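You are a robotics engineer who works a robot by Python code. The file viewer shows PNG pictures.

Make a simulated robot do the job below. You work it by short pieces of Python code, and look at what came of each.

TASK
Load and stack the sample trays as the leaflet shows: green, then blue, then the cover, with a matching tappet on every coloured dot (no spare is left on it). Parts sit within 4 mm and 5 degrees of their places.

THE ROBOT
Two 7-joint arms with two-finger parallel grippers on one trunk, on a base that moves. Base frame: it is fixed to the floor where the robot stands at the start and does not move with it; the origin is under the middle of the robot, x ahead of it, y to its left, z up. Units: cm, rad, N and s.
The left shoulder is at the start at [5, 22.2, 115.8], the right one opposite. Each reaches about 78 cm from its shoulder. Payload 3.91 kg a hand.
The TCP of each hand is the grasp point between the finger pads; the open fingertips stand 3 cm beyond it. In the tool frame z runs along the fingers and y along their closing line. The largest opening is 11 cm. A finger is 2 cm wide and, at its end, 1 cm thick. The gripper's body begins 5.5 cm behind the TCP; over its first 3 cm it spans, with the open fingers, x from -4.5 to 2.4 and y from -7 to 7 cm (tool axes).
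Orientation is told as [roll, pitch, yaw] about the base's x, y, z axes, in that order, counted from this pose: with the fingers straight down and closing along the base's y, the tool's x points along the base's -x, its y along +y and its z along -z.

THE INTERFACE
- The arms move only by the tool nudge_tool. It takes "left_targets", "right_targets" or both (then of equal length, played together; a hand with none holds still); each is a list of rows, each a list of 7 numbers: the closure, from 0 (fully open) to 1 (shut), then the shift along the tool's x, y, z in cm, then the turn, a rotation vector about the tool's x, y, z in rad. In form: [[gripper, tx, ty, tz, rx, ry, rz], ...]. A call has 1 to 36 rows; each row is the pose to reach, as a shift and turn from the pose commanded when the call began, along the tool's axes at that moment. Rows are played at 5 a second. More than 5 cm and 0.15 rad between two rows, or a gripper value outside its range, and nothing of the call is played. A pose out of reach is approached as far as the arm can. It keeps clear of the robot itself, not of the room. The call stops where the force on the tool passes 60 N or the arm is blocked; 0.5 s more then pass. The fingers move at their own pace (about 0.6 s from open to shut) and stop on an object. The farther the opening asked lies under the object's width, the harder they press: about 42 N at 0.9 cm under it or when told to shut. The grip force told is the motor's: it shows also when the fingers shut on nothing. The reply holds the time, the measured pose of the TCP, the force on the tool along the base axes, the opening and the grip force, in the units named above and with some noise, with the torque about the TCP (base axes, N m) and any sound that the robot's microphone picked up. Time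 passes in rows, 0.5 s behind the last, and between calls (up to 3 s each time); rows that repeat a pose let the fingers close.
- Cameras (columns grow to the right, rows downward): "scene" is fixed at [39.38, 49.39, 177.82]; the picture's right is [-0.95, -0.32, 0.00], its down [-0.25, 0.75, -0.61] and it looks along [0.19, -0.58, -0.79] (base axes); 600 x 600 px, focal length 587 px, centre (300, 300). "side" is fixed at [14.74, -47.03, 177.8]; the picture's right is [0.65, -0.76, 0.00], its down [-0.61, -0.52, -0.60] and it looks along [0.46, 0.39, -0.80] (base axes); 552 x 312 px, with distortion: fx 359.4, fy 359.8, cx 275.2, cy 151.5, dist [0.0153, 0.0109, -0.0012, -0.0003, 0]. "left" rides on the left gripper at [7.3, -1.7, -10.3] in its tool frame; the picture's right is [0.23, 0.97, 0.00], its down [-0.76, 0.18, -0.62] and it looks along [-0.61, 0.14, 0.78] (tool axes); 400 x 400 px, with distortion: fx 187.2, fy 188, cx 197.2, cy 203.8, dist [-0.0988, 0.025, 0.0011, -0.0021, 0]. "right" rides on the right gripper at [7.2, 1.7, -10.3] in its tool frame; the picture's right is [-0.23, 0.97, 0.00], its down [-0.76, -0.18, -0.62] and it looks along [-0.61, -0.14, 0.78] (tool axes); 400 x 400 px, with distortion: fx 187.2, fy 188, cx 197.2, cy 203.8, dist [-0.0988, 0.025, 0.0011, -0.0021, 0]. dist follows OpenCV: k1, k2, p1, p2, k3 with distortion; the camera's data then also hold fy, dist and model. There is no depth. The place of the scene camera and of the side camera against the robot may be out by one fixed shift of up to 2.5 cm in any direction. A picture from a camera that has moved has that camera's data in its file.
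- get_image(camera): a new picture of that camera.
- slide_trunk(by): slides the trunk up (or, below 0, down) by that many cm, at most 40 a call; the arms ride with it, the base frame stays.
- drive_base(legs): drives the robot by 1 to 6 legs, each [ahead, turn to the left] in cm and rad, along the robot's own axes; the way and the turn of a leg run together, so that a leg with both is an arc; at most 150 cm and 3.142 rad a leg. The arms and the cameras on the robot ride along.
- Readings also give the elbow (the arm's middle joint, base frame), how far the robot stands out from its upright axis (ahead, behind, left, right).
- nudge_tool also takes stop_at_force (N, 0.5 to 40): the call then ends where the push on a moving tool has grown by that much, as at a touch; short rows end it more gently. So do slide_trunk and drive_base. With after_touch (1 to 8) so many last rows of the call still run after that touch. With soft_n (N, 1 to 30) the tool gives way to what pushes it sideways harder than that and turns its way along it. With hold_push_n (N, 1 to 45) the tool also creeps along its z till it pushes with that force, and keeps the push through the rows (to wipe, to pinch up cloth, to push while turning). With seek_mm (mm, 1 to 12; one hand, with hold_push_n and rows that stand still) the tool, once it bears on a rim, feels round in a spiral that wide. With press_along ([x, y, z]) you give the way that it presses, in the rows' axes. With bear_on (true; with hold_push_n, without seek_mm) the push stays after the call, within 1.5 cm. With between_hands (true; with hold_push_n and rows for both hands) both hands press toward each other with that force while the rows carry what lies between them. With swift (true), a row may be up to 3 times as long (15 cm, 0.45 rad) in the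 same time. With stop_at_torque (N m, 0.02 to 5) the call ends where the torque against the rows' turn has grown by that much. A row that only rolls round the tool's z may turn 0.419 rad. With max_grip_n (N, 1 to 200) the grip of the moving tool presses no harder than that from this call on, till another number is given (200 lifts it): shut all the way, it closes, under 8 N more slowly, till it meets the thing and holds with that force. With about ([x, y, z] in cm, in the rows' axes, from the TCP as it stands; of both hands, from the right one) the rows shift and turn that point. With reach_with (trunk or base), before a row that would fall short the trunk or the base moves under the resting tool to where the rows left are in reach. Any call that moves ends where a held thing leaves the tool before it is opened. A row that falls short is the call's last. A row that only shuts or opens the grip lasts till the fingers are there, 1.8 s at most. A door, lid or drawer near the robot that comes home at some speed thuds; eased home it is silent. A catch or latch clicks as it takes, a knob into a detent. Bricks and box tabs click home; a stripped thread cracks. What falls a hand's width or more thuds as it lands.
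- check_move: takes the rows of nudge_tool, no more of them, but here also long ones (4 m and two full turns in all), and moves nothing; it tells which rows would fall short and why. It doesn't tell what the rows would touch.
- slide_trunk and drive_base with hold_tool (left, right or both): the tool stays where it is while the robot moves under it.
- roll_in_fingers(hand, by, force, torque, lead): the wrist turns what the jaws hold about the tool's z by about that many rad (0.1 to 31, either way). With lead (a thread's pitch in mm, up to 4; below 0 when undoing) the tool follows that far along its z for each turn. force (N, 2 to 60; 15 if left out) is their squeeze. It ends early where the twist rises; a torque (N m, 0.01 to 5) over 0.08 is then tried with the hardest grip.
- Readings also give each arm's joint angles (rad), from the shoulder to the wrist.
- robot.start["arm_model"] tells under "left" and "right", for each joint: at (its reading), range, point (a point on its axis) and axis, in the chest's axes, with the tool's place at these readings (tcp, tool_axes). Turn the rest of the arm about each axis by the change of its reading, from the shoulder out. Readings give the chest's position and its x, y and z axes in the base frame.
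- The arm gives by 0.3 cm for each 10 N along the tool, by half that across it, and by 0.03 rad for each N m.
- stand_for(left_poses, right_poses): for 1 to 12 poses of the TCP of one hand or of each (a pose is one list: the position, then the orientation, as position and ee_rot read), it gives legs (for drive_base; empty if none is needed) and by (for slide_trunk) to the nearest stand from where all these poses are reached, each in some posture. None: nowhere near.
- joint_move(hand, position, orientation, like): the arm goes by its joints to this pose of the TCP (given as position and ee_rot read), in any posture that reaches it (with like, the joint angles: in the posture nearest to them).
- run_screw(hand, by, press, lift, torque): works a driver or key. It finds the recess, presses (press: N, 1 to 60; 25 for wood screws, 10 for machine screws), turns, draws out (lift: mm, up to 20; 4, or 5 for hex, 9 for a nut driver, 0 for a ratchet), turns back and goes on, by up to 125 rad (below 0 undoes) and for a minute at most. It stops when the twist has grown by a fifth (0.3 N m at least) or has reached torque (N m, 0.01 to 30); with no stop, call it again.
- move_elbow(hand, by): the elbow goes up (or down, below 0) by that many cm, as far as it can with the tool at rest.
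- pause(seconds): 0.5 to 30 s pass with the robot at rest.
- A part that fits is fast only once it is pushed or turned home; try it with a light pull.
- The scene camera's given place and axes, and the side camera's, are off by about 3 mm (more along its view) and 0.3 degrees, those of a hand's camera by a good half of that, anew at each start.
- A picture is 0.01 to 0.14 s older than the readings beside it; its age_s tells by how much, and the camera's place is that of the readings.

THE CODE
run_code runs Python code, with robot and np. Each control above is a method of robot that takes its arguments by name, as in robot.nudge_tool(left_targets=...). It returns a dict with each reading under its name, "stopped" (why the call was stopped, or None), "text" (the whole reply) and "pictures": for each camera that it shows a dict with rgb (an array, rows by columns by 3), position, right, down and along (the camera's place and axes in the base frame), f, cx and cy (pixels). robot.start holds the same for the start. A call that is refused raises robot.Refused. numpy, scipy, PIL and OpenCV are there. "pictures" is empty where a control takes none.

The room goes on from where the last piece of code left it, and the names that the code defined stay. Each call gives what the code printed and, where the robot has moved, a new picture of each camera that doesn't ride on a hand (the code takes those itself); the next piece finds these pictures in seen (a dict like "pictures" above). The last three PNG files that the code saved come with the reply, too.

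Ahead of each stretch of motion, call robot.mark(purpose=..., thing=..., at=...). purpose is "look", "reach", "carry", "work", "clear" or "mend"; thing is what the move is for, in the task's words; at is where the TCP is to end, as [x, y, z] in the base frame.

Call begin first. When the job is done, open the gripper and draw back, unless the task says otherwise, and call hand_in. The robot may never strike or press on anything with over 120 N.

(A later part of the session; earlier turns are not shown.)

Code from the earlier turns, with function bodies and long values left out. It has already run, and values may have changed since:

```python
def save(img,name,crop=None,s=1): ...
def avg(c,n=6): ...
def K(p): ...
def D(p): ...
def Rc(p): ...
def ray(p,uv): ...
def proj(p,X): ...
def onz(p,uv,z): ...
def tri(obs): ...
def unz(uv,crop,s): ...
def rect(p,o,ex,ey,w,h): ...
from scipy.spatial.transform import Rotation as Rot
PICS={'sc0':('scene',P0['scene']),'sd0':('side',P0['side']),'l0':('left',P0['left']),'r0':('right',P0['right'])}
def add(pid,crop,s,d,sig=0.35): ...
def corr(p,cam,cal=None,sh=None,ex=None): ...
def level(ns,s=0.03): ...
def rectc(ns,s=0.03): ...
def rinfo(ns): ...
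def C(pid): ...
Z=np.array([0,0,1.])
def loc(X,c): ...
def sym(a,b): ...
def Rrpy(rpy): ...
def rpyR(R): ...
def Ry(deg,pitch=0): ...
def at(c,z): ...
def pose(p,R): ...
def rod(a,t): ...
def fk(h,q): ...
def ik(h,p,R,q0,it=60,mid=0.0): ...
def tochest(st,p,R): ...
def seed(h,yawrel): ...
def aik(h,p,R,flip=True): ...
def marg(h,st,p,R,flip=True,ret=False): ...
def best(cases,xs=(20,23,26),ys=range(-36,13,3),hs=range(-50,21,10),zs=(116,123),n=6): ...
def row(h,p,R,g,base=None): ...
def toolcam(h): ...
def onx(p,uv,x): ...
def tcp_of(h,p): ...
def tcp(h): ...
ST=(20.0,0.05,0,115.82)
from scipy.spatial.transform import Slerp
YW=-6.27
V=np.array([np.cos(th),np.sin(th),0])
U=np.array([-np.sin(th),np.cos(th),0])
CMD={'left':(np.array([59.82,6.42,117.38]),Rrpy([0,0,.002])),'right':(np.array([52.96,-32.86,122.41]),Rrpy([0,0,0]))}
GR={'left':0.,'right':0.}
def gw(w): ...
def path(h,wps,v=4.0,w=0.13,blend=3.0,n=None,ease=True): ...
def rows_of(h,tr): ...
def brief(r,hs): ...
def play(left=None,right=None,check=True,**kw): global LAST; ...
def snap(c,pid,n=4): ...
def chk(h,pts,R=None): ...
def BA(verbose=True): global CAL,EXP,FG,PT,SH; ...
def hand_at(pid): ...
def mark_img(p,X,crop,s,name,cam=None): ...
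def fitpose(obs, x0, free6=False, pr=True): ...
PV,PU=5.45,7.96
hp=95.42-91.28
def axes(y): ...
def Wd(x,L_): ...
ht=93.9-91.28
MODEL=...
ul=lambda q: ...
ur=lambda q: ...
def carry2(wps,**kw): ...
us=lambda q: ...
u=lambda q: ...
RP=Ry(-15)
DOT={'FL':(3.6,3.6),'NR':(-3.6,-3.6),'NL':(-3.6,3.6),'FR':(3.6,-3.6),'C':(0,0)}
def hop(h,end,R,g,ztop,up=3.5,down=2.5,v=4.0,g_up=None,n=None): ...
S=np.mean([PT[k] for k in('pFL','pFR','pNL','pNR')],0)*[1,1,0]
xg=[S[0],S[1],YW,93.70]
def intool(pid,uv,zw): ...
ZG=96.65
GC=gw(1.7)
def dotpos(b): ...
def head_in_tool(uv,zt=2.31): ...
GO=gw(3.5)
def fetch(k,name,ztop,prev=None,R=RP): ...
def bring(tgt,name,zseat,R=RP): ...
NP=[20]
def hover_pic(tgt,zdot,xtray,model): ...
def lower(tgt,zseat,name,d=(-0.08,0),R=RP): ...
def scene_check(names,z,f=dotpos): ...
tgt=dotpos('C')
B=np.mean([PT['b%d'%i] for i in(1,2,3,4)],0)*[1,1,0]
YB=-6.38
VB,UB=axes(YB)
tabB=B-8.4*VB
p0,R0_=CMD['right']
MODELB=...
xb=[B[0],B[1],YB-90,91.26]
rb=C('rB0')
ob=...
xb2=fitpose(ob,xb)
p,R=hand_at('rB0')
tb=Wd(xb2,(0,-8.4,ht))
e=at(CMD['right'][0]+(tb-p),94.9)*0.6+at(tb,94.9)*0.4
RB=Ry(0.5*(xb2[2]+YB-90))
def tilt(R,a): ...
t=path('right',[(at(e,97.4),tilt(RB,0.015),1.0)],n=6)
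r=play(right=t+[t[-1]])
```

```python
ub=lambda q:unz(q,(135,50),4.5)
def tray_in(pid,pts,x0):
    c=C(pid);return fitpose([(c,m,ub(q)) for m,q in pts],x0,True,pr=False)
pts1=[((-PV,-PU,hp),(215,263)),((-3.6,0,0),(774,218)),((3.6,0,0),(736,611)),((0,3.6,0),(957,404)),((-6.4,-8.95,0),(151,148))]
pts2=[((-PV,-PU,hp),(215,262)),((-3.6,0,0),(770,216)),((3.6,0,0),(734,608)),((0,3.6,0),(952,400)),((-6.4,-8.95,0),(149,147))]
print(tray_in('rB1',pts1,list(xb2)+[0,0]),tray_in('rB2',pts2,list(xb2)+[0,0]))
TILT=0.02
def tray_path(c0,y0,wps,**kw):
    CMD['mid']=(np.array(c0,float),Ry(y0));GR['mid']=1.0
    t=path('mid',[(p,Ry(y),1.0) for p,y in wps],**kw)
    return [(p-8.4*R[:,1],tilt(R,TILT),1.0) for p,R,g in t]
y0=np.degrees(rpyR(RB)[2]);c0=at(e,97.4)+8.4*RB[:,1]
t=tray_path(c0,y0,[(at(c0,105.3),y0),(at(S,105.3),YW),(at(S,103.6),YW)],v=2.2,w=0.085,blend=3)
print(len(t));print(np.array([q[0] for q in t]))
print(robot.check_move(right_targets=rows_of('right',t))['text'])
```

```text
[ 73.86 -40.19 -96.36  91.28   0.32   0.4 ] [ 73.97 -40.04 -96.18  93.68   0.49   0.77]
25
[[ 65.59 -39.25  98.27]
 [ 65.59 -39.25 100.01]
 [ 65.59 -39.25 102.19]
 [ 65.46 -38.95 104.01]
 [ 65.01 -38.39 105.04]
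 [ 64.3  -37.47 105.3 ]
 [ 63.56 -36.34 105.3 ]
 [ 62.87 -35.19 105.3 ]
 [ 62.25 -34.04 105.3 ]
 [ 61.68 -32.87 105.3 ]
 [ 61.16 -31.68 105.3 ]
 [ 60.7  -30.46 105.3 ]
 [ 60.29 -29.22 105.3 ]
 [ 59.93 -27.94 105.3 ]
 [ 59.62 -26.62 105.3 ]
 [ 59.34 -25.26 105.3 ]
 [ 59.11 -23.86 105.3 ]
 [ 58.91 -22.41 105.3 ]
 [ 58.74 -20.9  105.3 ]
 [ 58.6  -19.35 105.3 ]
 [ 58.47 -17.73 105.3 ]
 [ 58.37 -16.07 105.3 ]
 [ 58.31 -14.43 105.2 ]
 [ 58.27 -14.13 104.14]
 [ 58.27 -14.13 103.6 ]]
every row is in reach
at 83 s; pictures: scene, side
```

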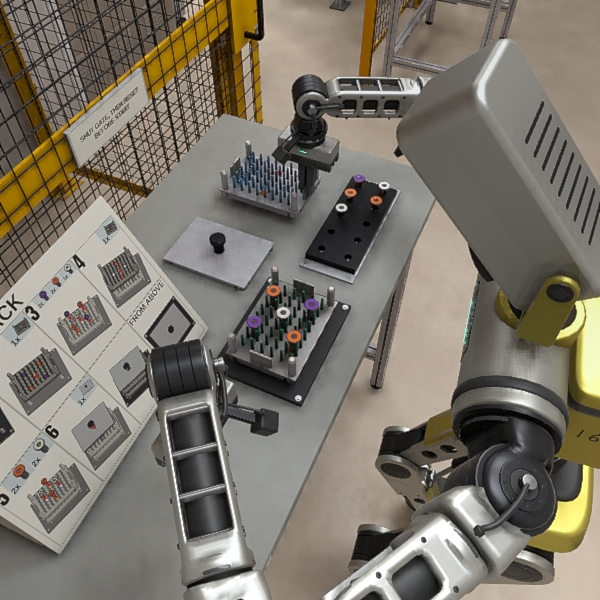

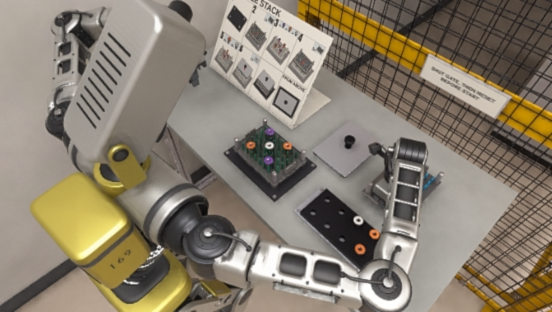

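```python
robot.mark(purpose='carry',thing='blue tray',at=at(S-8.4*U,102).tolist())
r=play(right=t+[t[-1]],check=False)
snap('right','rB3');snap('scene','scB3');snap('side','sdB3');snap('left','lB3')
xs=[S[0],S[1],YW,91.28+103.6-94.9]
mark_img(PICS['rB3'][1],list(Wd(xs,MODELB))+[PT['sNR']],(135,50,400,230),4.5,'a.png',C('rB3'))
mark_img(PICS['scB3'][1],Wd(xs,MODELB),(200,225,360,405),6,'b.png',C('scB3'))
mark_img(PICS['lB3'][1],list(Wd(xs,MODELB))+list(Wd(xg,MODEL[:4])),(0,30,150,230),5,'c.png',C('lB3'))
```

```text
right p [58.17, -14.21, 103.64] cmd [ 58.27 -14.13 103.6 ] rpy [0.018, 0.001, -0.109] F [0.0, -0.1, -6.0] T [-0.38, 0.03, 0.0] op 0.37 42.1 q [ 1.65  0.75 -1.4   2.01 -1.42  1.73 -1.75]
  ['time: 88.2', "right joints allow a turn about the tool's z of: [5.061, -1.222]"] stopped: None
at 88 s; pictures: scene, side, a.png, b.png, c.png
```

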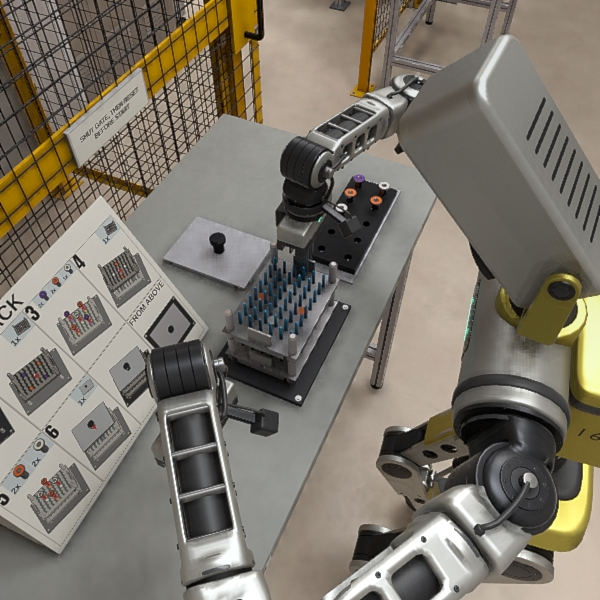

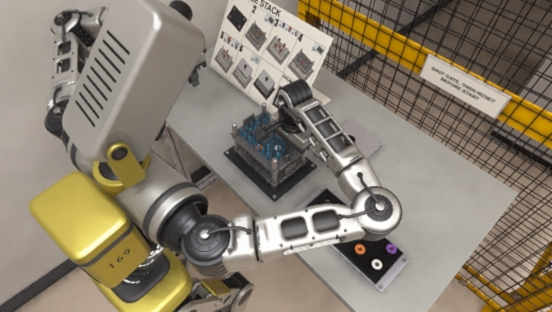

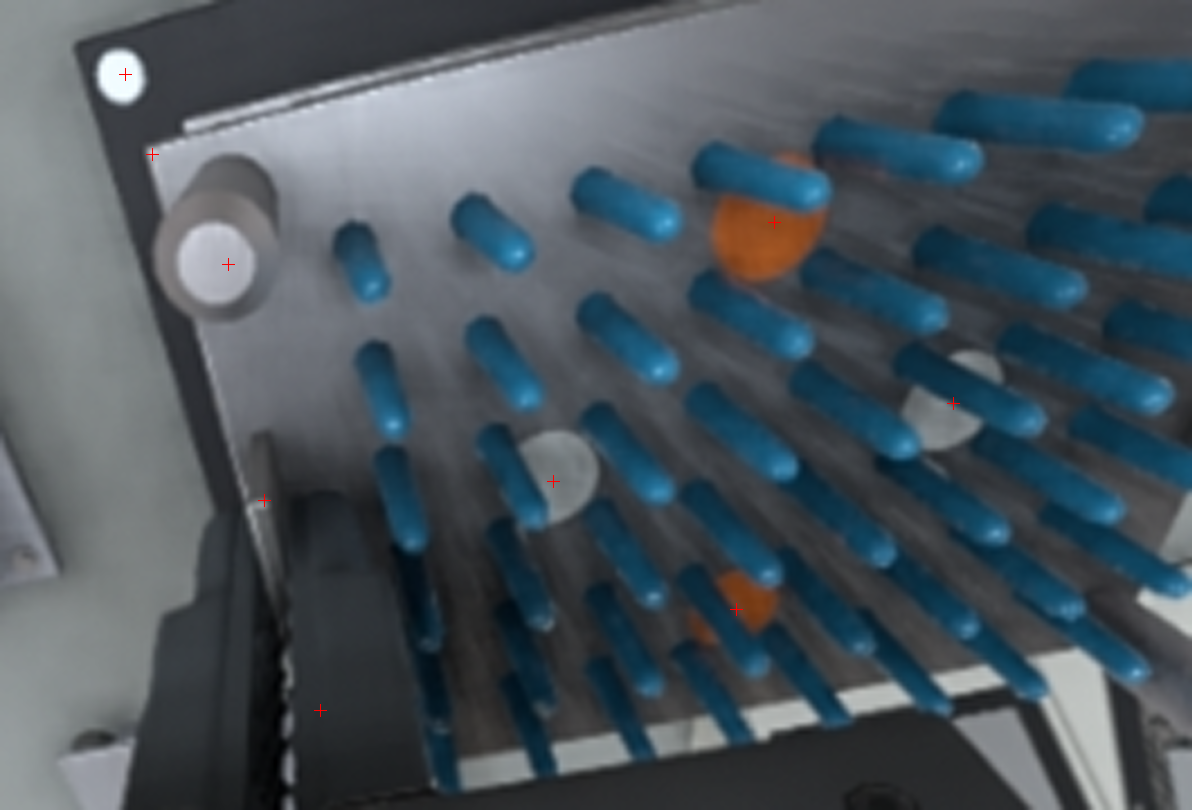

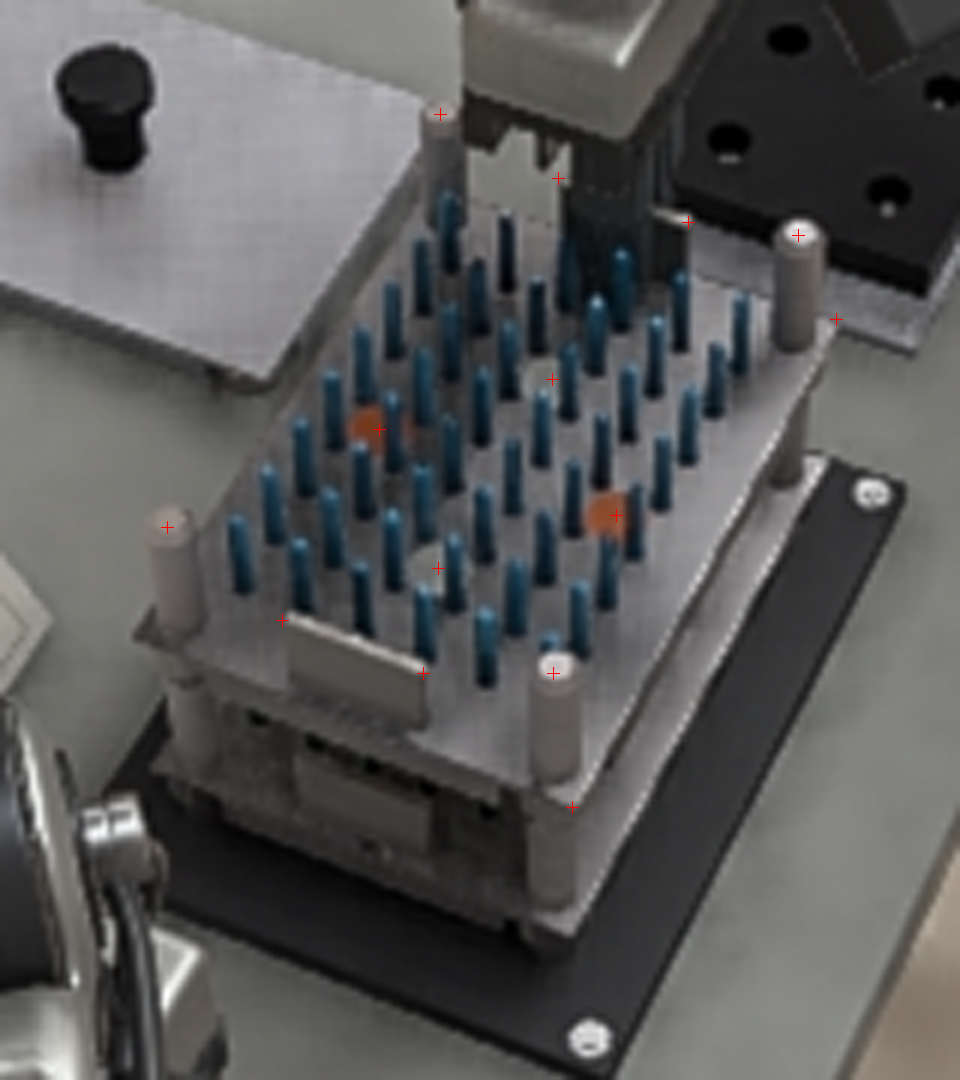

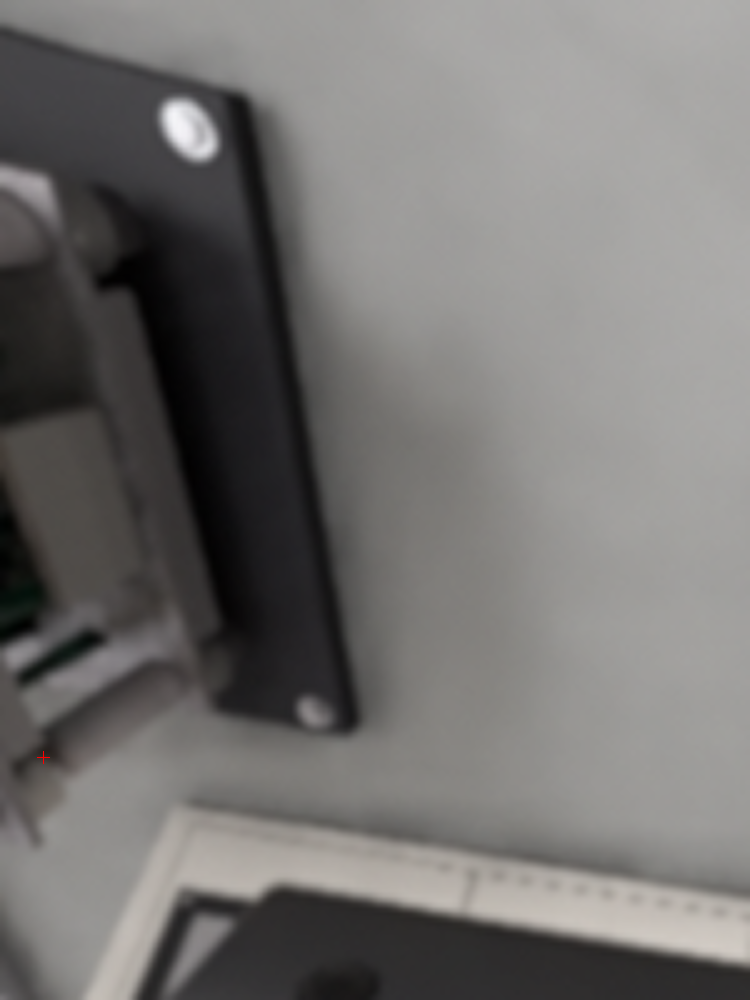

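```python
TILT=0.013
Rend=tilt(Ry(YW-0.2),TILT);eB=at(S-8.4*U+[0.02,0.03,0],101.5)
zs=[103.2,102.85,102.55,102.3,102.1,101.9,101.7,101.5]
r=play(right=[(at(eB,z),Rend,1.0) for z in zs],stop_at_force=8)
snap('right','rB4');snap('scene','scB4')
xs=[S[0],S[1],YW,91.28+102.02-94.9]
mark_img(PICS['rB4'][1],list(Wd(xs,MODELB))+[PT['sNR']],(135,50,400,230),4.5,'a.png',C('rB4'))
mark_img(PICS['scB4'][1],Wd(xs,MODELB),(200,225,360,405),6,'b.png',C('scB4'))
print(PICS['rB4'][1]['tcp'])
```

```text
right p [58.24, -14.22, 102.09] cmd [ 58.24 -14.22 102.09] rpy [0.018, 0.001, -0.11] F [-0.1, 0.5, -2.1] T [-0.33, 0.0, -0.02] op 0.37 41.9 q [ 1.61  0.76 -1.42  2.02 -1.46  1.7  -1.76]
  ['time: 90.5', "right joints allow a turn about the tool's z of: [4.712, -1.222]", "stopped in row 8 (right hand): the force on the tool changed by as much as was asked; the commanded pose now lies on the row's line, as far along as the tool got"] stopped: stopped in row 8 (right hand): the force on the tool changed by as much as was asked; the commanded pose now lies on the row's line, as far along as the tool got
[ 58.23 -14.2  102.12]
at 90 s; pictures: scene, side, a.png, b.png
```

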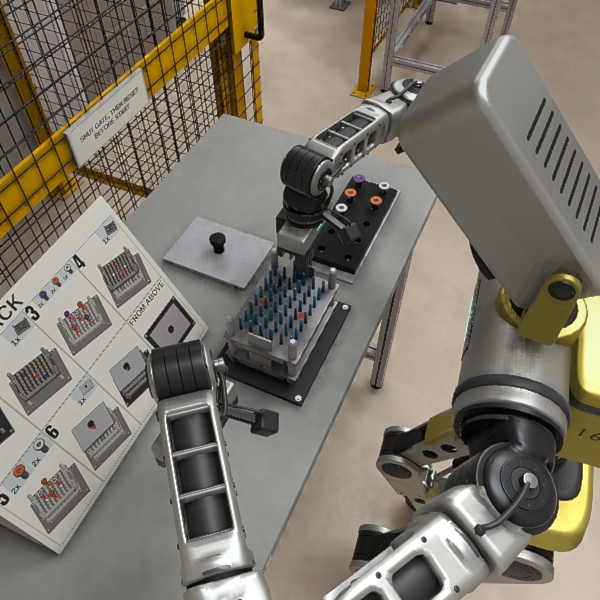

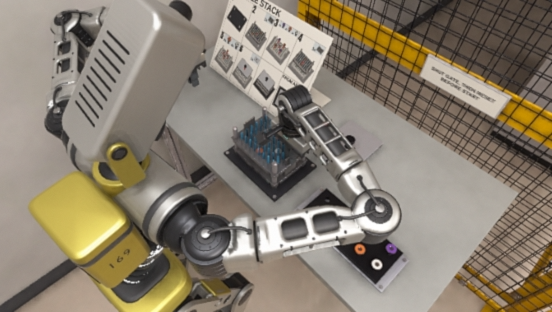

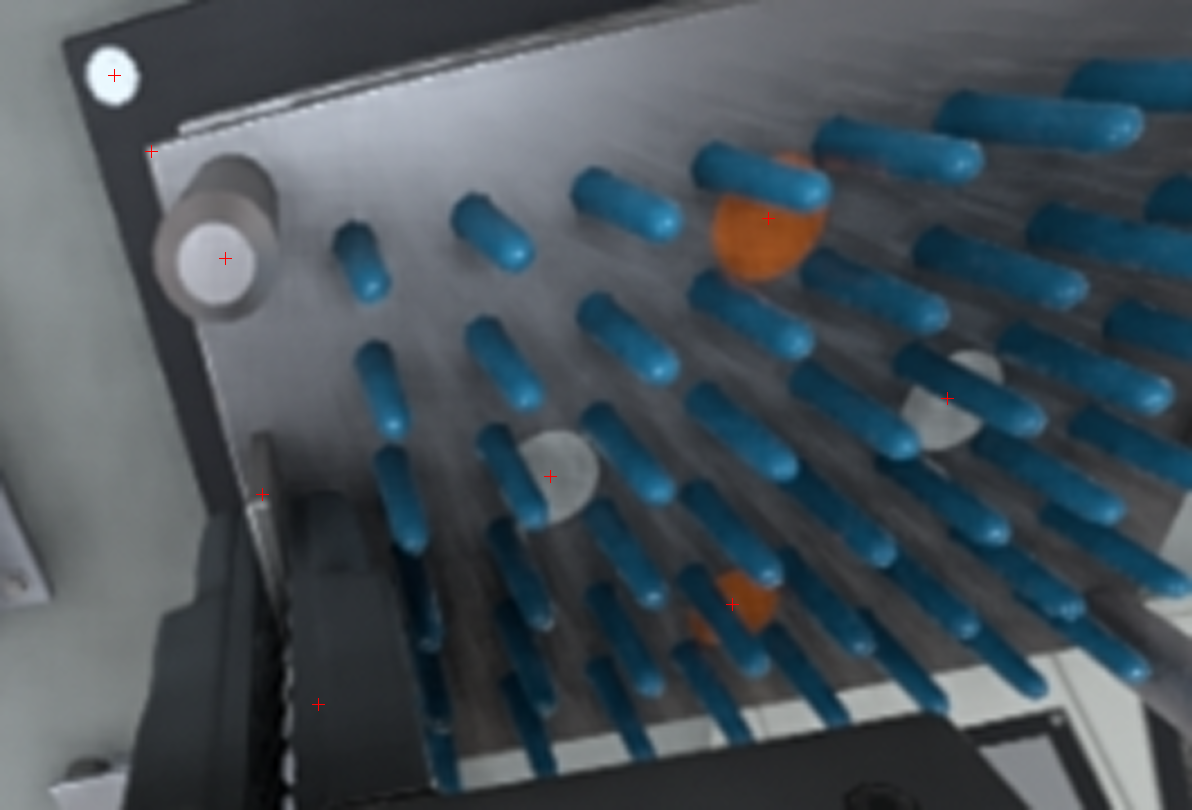

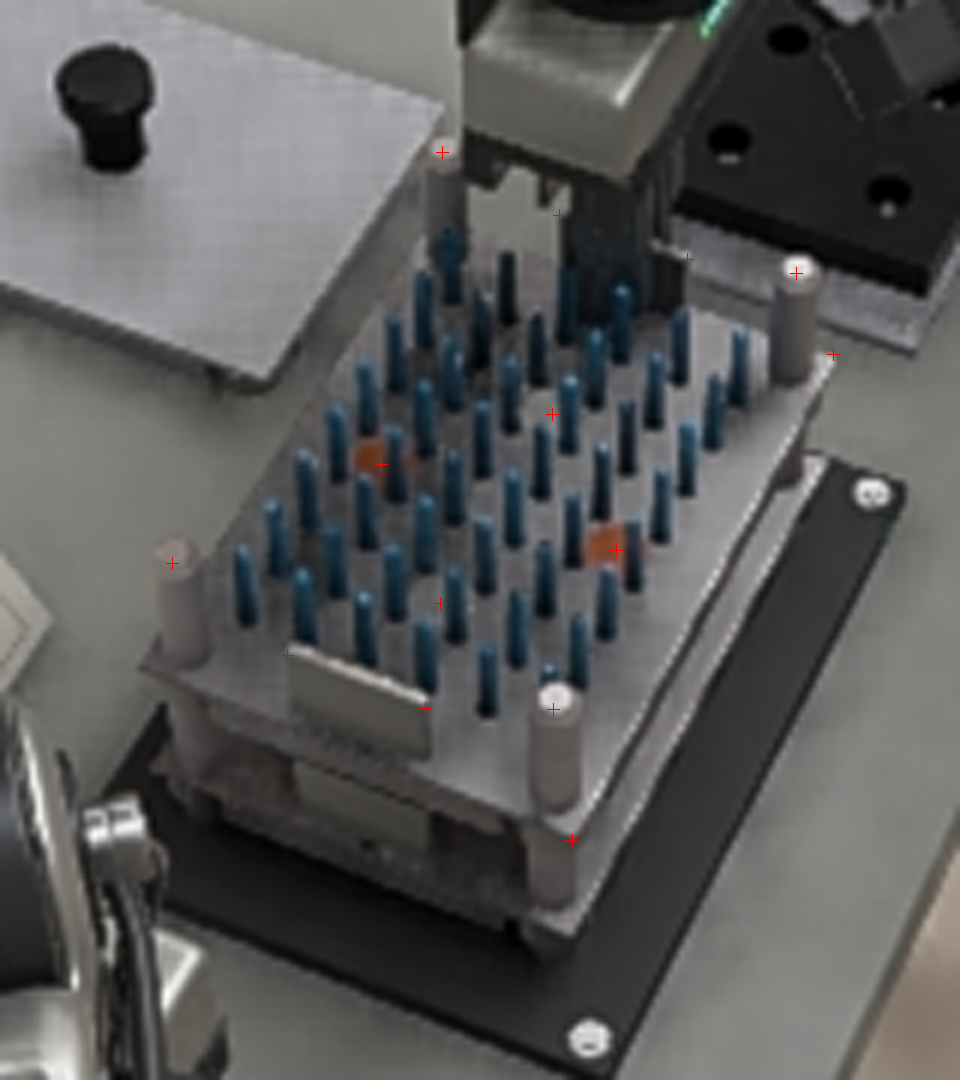

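```python
p0,R0_=CMD['right'];piv=p0+0.45*U-4.3*Z
def rollto(a):
    Q=rod(V,a);return (piv+Q@(p0-piv)-Z*0.03,Q@R0_,1.0)
r=play(right=[rollto(a) for a in(-0.008,-0.016,-0.022,-0.022)],check=False)
snap('scene','scB5')
mark_img(PICS['scB5'][1],Wd(xs,MODELB),(200,225,360,405),6,'b.png',C('scB5'))
```

```text
right p [58.37, -14.06, 102.13] cmd [ 58.25 -14.13 102.07] rpy [0.002, 0.001, -0.109] F [-0.9, 0.9, -2.4] T [-0.05, -0.01, 0.01] op 0.37 41.7 q [ 1.62  0.74 -1.43  2.01 -1.46  1.71 -1.75]
  ['time: 91.3', "right joints allow a turn about the tool's z of: [4.712, -1.222]"] stopped: None
at 91 s; pictures: scene, side, b.png
```

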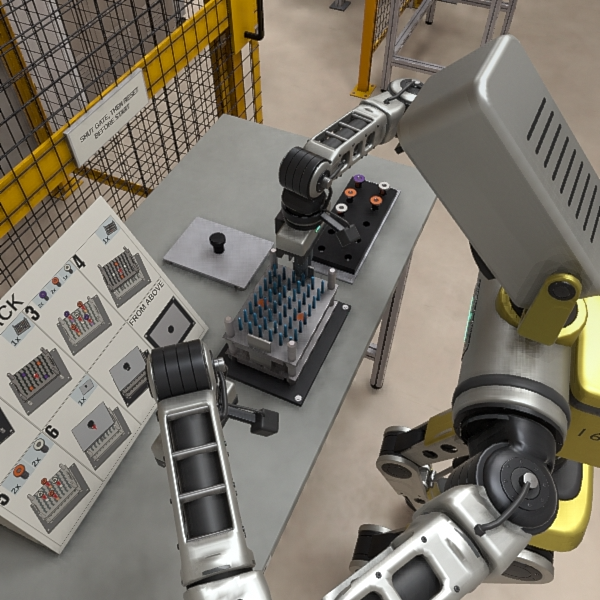

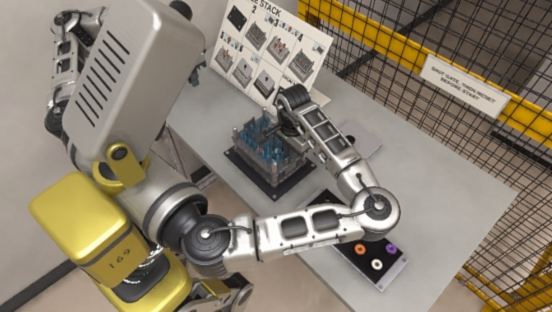

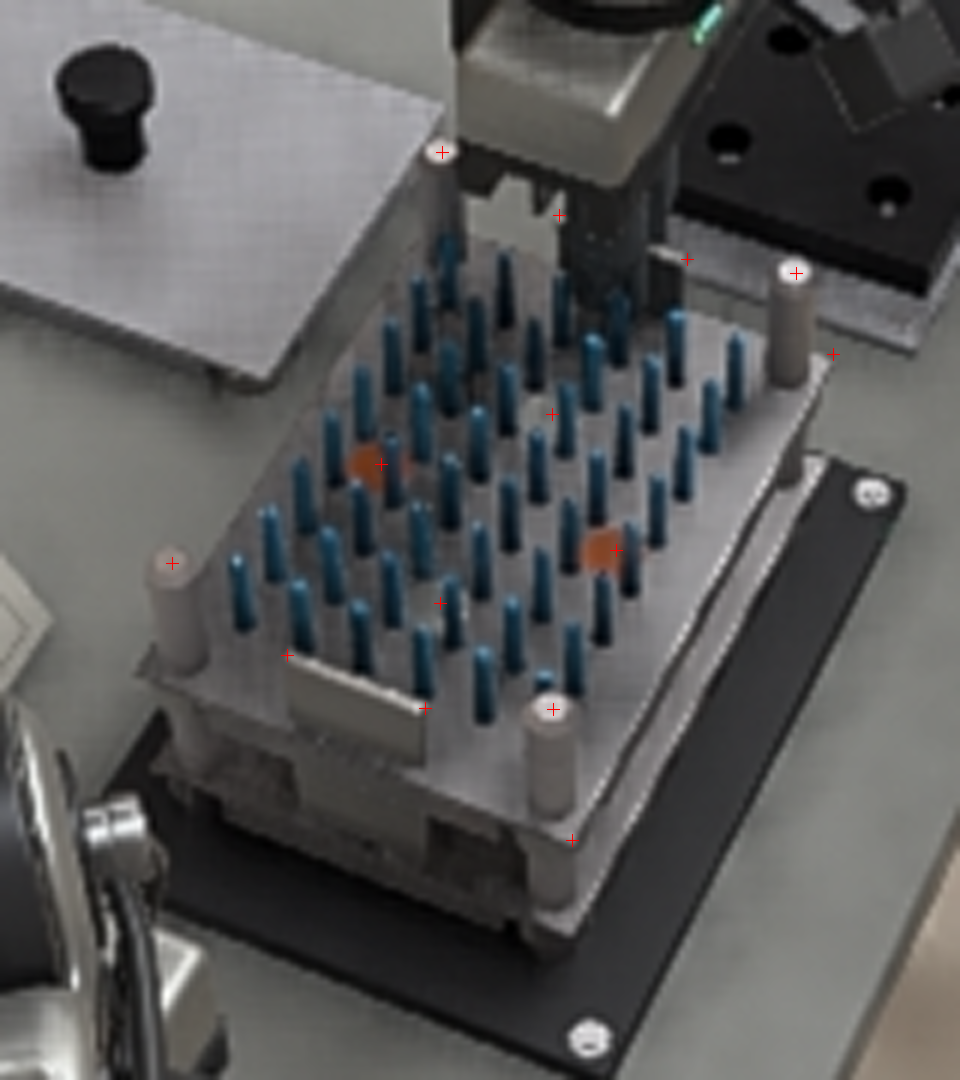

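```python
def hop(h,end,R,g,ztop,up=3.5,down=2.5,v=4.0,g_up=None,n=None,ka=0.35,kb=0.35):
    p0,R0_=CMD[h];g0=GR[h] if g_up is None else g_up;end=np.array(end,float)
    tr=[(p0+Z*up*0.35,R0_,g0),(p0+Z*up,R0_,g0)] if up>0 else []
    keep=CMD[h],GR[h];CMD[h]=(p0+Z*up,R0_);GR[h]=g0
    e2=end+Z*down
    d=(end-p0)*[1,1,0];Ld=np.linalg.norm(d);d=d/Ld
    za,zb=max(ztop,p0[2]+up),max(ztop,e2[2])
    a=at(p0+d*min(ka*(za-p0[2]-up),Ld*.45),za);b=at(end-d*min(kb*(zb-e2[2]),Ld*.45),zb)
    sl=Slerp([0,1],Rot.from_matrix([R0_,R]));fa=np.linalg.norm((a-p0)[:2])/Ld;fb=np.linalg.norm((b-p0)[:2])/Ld
    mid=path(h,[(a,sl(fa).as_matrix(),g0),(b,sl(fb).as_matrix(),g),(e2,R,g)],v=v,blend=3.5,n=n)
    CMD[h],GR[h]=keep
    tr+=mid
    if down>0: tr+=[(end+Z*down*0.4,R,g),(end+Z*down*0.08,R,g),(end,R,g)]
    return tr
DOT.update({'oF':(3.6,0),'oN':(-3.6,0),'wL':(0,3.6),'wR':(0,-3.6)})
PLANB=[('F3','oF'),('N3','oN'),('F2','wL'),('N4','wR')]
def cycle(k,b,y=-15): return [list(at(PT[k],z))+[y] for z in(99,96.65,101)]+[list(at((PT[k]+dotpos(b))/2,110))+[y]]+[list(at(dotpos(b),z))+[y] for z in(110,104.4,107.2)]
start=[list(at(CMD['right'][0],107))+[YW]]
for k,b in PLANB: print(k,chk('right',start+cycle(k,b)+[list(at(dotpos('wL'),107))+[-15]]),marg('right',ST,at(PT[k],96.65),RP,ret=True))
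print(chk('right',start+cycle(*PLANB[0])+cycle(*PLANB[1])+cycle(*PLANB[2])))
```

```text
F3 every row is in reach (np.float64(0.5315078932297599), array([-0.62,  1.75,  0.51,  1.89, -1.47,  1.41, -2.47]), array([ 10., -51.,   4.]))
N3 every row is in reach (np.float64(0.4101069049316588), array([-0.03,  2.09, -0.32,  2.1 , -1.25,  1.03, -2.51]), array([  7., -48.,  14.]))
F2 every row is in reach (np.float64(0.5408265295082182), array([-0.59,  1.96,  0.39,  1.97, -1.36,  1.24, -2.33]), array([ 13., -49.,   9.]))
N4 every row is in reach (np.float64(0.3949570543355114), array([ 1.7 ,  1.72, -1.69,  1.99, -1.59,  1.59, -2.61]), array([  3., -52.,  -1.]))
every row is in reach
at 91 s; pictures: scene, side
```

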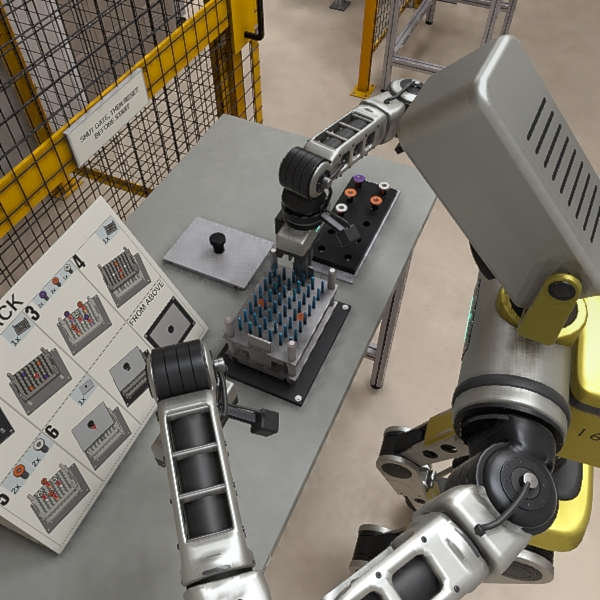

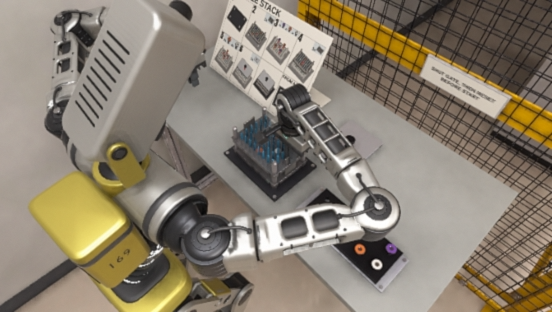

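```python
p0,R0_=CMD['right']
robot.mark(purpose='clear',thing='blue tray',at=(p0+Z*3.5).tolist())
r=play(right=[(p0,R0_,gw(1.0))],check=False)
pc,Rc_=tcp('right');print(pc,rpyR(Rc_).round(4).tolist())
CMD['right']=((pc+np.array(r['right_position'])+2*p0)/4,Rrpy((rpyR(Rc_)+np.array(r['right_ee_rot']))/2))
def fetch(k,name,ztop,prev=None,R=RP,up=2.2):
    p0,R0_=CMD['right']
    if prev:
        robot.mark(purpose='clear',thing=prev,at=(p0+Z*2.5).tolist())
        play(right=[(p0,R0_,GO)],check=False)
    e=at(PT[k],ZG)+[0.05,0.02,0]
    robot.mark(purpose='reach',thing=name,at=e.tolist())
    t=hop('right',e,R,GO,ztop,up=up,down=2.6,kb=1.3)
    r=play(right=t+[(e,R,GO)])
    assert not r['stopped']
    NP[0]+=1;pid='r%d'%NP[0];snap('right',pid,2)
    r=play(right=[(e,R,GC)]*2,check=False)
    assert not r['stopped'] and 2.2<r['right_opening']<2.5,'grip?'
    return pid
def bring(tgt,name,zseat,R=RP):
    robot.mark(purpose='carry',thing=name,at=at(tgt,zseat).tolist())
    t=hop('right',at(tgt,zseat+3.7),R,GC,zseat+6.0,up=4.0,down=0,ka=1.0)
    r=play(right=t);assert not r['stopped']
pk=fetch('F3','orange tappet',107.2,up=3.6)
xs=[S[0],S[1],YW,98.38]
tgt=dotpos('oF');bring(tgt,'orange tappet',104.45);pid=hover_pic(tgt,98.35,xs,MODELB)
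NP[0]+=1;k='sc%d'%NP[0];snap('scene',k);mark_img(PICS[k][1],Wd(xs,MODELB),(200,225,360,405),6,'b.png',C(k))
```

```text
right p [58.37, -14.05, 102.15] cmd [ 58.25 -14.13 102.07] rpy [-0.009, 0.002, -0.112] F [0.4, -0.2, 0.0] T [0.0, 0.05, 0.02] op 0.94 0.1 q [ 1.62  0.73 -1.43  2.   -1.46  1.72 -1.74]
  ['time: 91.9', "right joints allow a turn about the tool's z of: [4.712, -1.222]"] stopped: None
[ 58.25 -14.01 102.06] [-0.0087, 0.0048, -0.1099]
  right p [57.05, -41.62, 96.55] cmd [ 57.06 -41.74  96.65] rpy [-0.005, -0.004, -0.259] F [0.0, 0.3, -0.5] T [-0.01, 0.02, 0.01] op 3.5 0.1 q [ 1.52  1.48 -1.51  1.9  -1.58  1.58 -2.46]
  ['time: 95.2', "right joints allow a turn about the tool's z of: [5.411, -0.524]"] stopped: None
  right p [57.13, -41.69, 96.59] cmd [ 57.06 -41.74  96.65] rpy [-0.005, -0.004, -0.259] F [-0.9, -0.1, 0.3] T [-0.03, 0.02, 0.03] op 2.38 25.0 q [ 1.52  1.47 -1.51  1.89 -1.58  1.58 -2.46]
  ['time: 96.2', "right joints allow a turn about the tool's z of: [5.411, -0.524]"] stopped: None
  right p [62.58, -6.03, 108.03] cmd [ 62.76  -6.17 108.15] rpy [-0.005, -0.004, -0.259] F [0.0, -0.4, -0.1] T [0.03, 0.01, -0.02] op 2.38 25.5 q [ 1.79  0.42 -1.46  1.66 -1.36  1.75 -1.61]
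  ['time: 99.6', "right joints allow a turn about the tool's z of: [5.061, -1.396]"] stopped: None
at 100 s; pictures: scene, side, a.png, b.png
```

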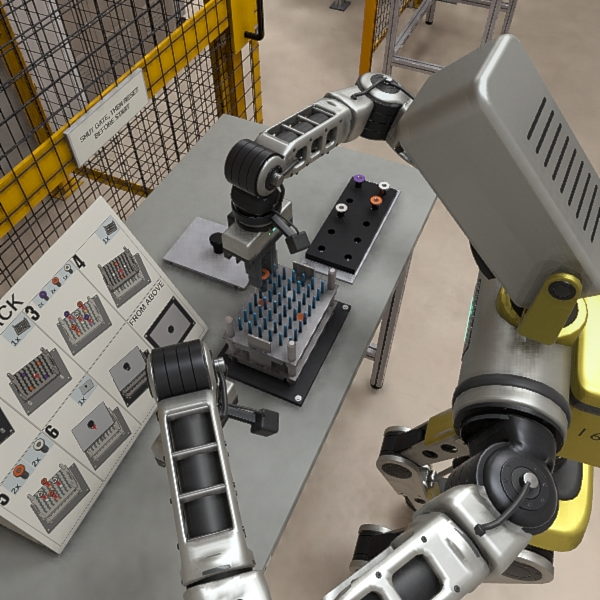

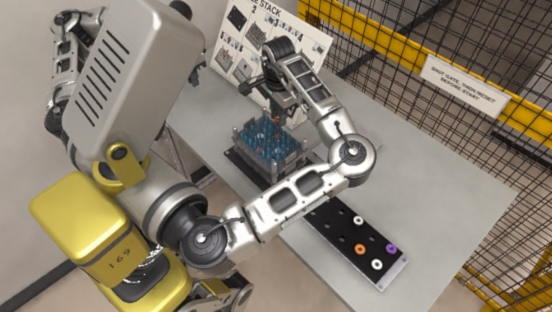

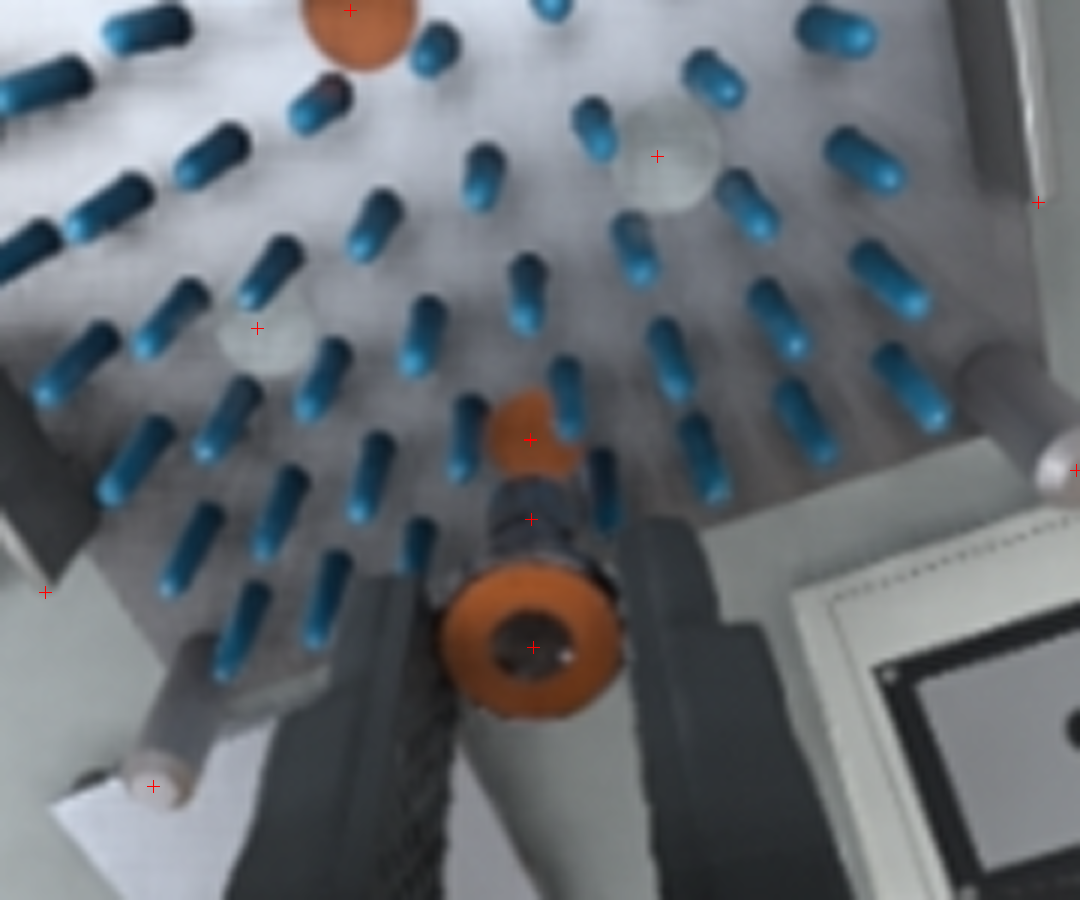

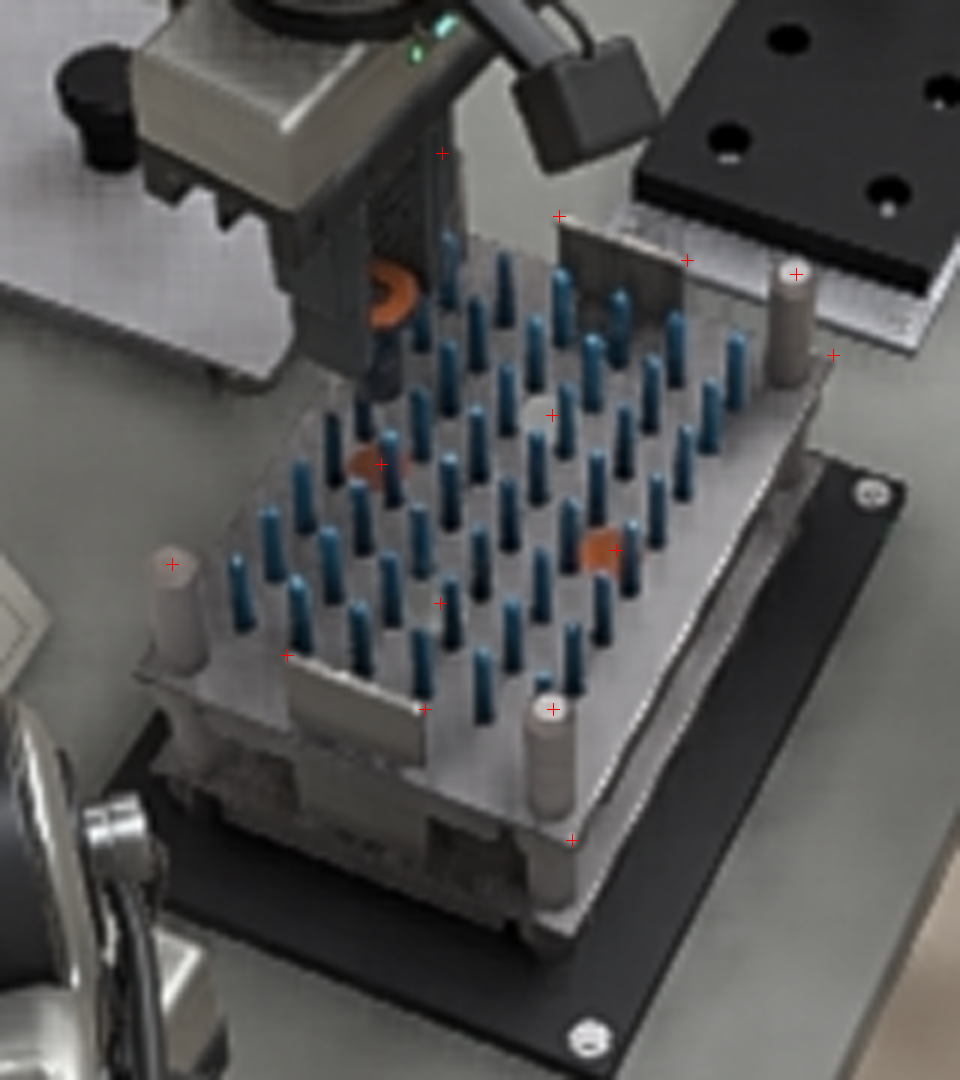

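```python
lower(tgt,104.45,'orange tappet',d=(0.02,0.06))
def fetch(k,name,ztop,prev=None,R=RP,up=2.2):
    p0,R0_=CMD['right']
    if prev:
        robot.mark(purpose='clear',thing=prev,at=(p0+Z*2.5).tolist())
        play(right=[(p0,R0_,GO)],check=False)
    e=at(PT[k],ZG)+[0.05,0.02,0]
    robot.mark(purpose='reach',thing=name,at=e.tolist())
    t=hop('right',e,R,GO,ztop,up=up,down=2.6,kb=1.3)
    r=play(right=t+[(e,R,GO),(e,R,GC),(e,R,GC)])
    assert not r['stopped'] and 2.2<r['right_opening']<2.5,'grip?'
fetch('N3','orange tappet',107.2,prev='orange tappet')
tgt=dotpos('oN');bring(tgt+[0.02,0.06,0],'orange tappet',104.45);pid=hover_pic(tgt,98.35,xs,MODELB)
def scene_check(names,z):
    NP[0]+=1;k='sc%d'%NP[0];snap('scene',k);mark_img(PICS[k][1],[at(dotpos(n),z) for n in names],(200,225,360,405),6,'b.png',C(k))
scene_check(['oF'],102.17)
```

```text
right p [62.74, -6.1, 104.4] cmd [ 62.74  -6.1  104.4 ] rpy [-0.005, -0.004, -0.26] F [0.0, 0.1, 0.2] T [0.03, 0.0, 0.01] op 2.38 25.3 q [ 1.74  0.43 -1.52  1.7  -1.41  1.68 -1.6 ]
  ['time: 102.2', "right joints allow a turn about the tool's z of: [5.061, -1.396]", "stopped in row 9 (right hand): the force on the tool changed by as much as was asked; the commanded pose now lies on the row's line, as far along as the tool got"] stopped: stopped in row 9 (right hand): the force on the tool changed by as much as was asked; the commanded pose now lies on the row's line, as far along as the tool got
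seat z 104.41392758957072
  right p [62.74, -6.1, 104.41] cmd [ 62.78  -6.11 104.43] rpy [-0.005, -0.004, -0.259] F [-0.1, -0.4, 1.6] T [-0.01, -0.04, -0.01] op 3.44 0.1 q [ 1.74  0.43 -1.52  1.7  -1.41  1.68 -1.6 ]
  ['time: 102.8', "right joints allow a turn about the tool's z of: [5.061, -1.396]"] stopped: None
  right p [51.38, -40.92, 96.49] cmd [ 51.5  -41.1   96.65] rpy [-0.005, -0.004, -0.26] F [-0.2, -1.2, -0.3] T [0.0, -0.01, 0.01] op 2.36 25.7 q [ 1.53  1.65 -1.52  2.11 -1.57  1.57 -2.42]
  ['time: 107.4', "right joints allow a turn about the tool's z of: [5.411, -0.524]"] stopped: None
  right p [55.41, -5.25, 108.12] cmd [ 55.62  -5.33 108.15] rpy [-0.005, -0.004, -0.26] F [0.2, -0.1, -0.3] T [0.0, -0.06, -0.01] op 2.36 25.6 q [ 1.82  0.45 -1.44  1.92 -1.28  1.71 -1.37]
  ['time: 110.8', "right joints allow a turn about the tool's z of: [5.061, -1.571]"] stopped: None
at 111 s; pictures: scene, side, a.png, b.png
```

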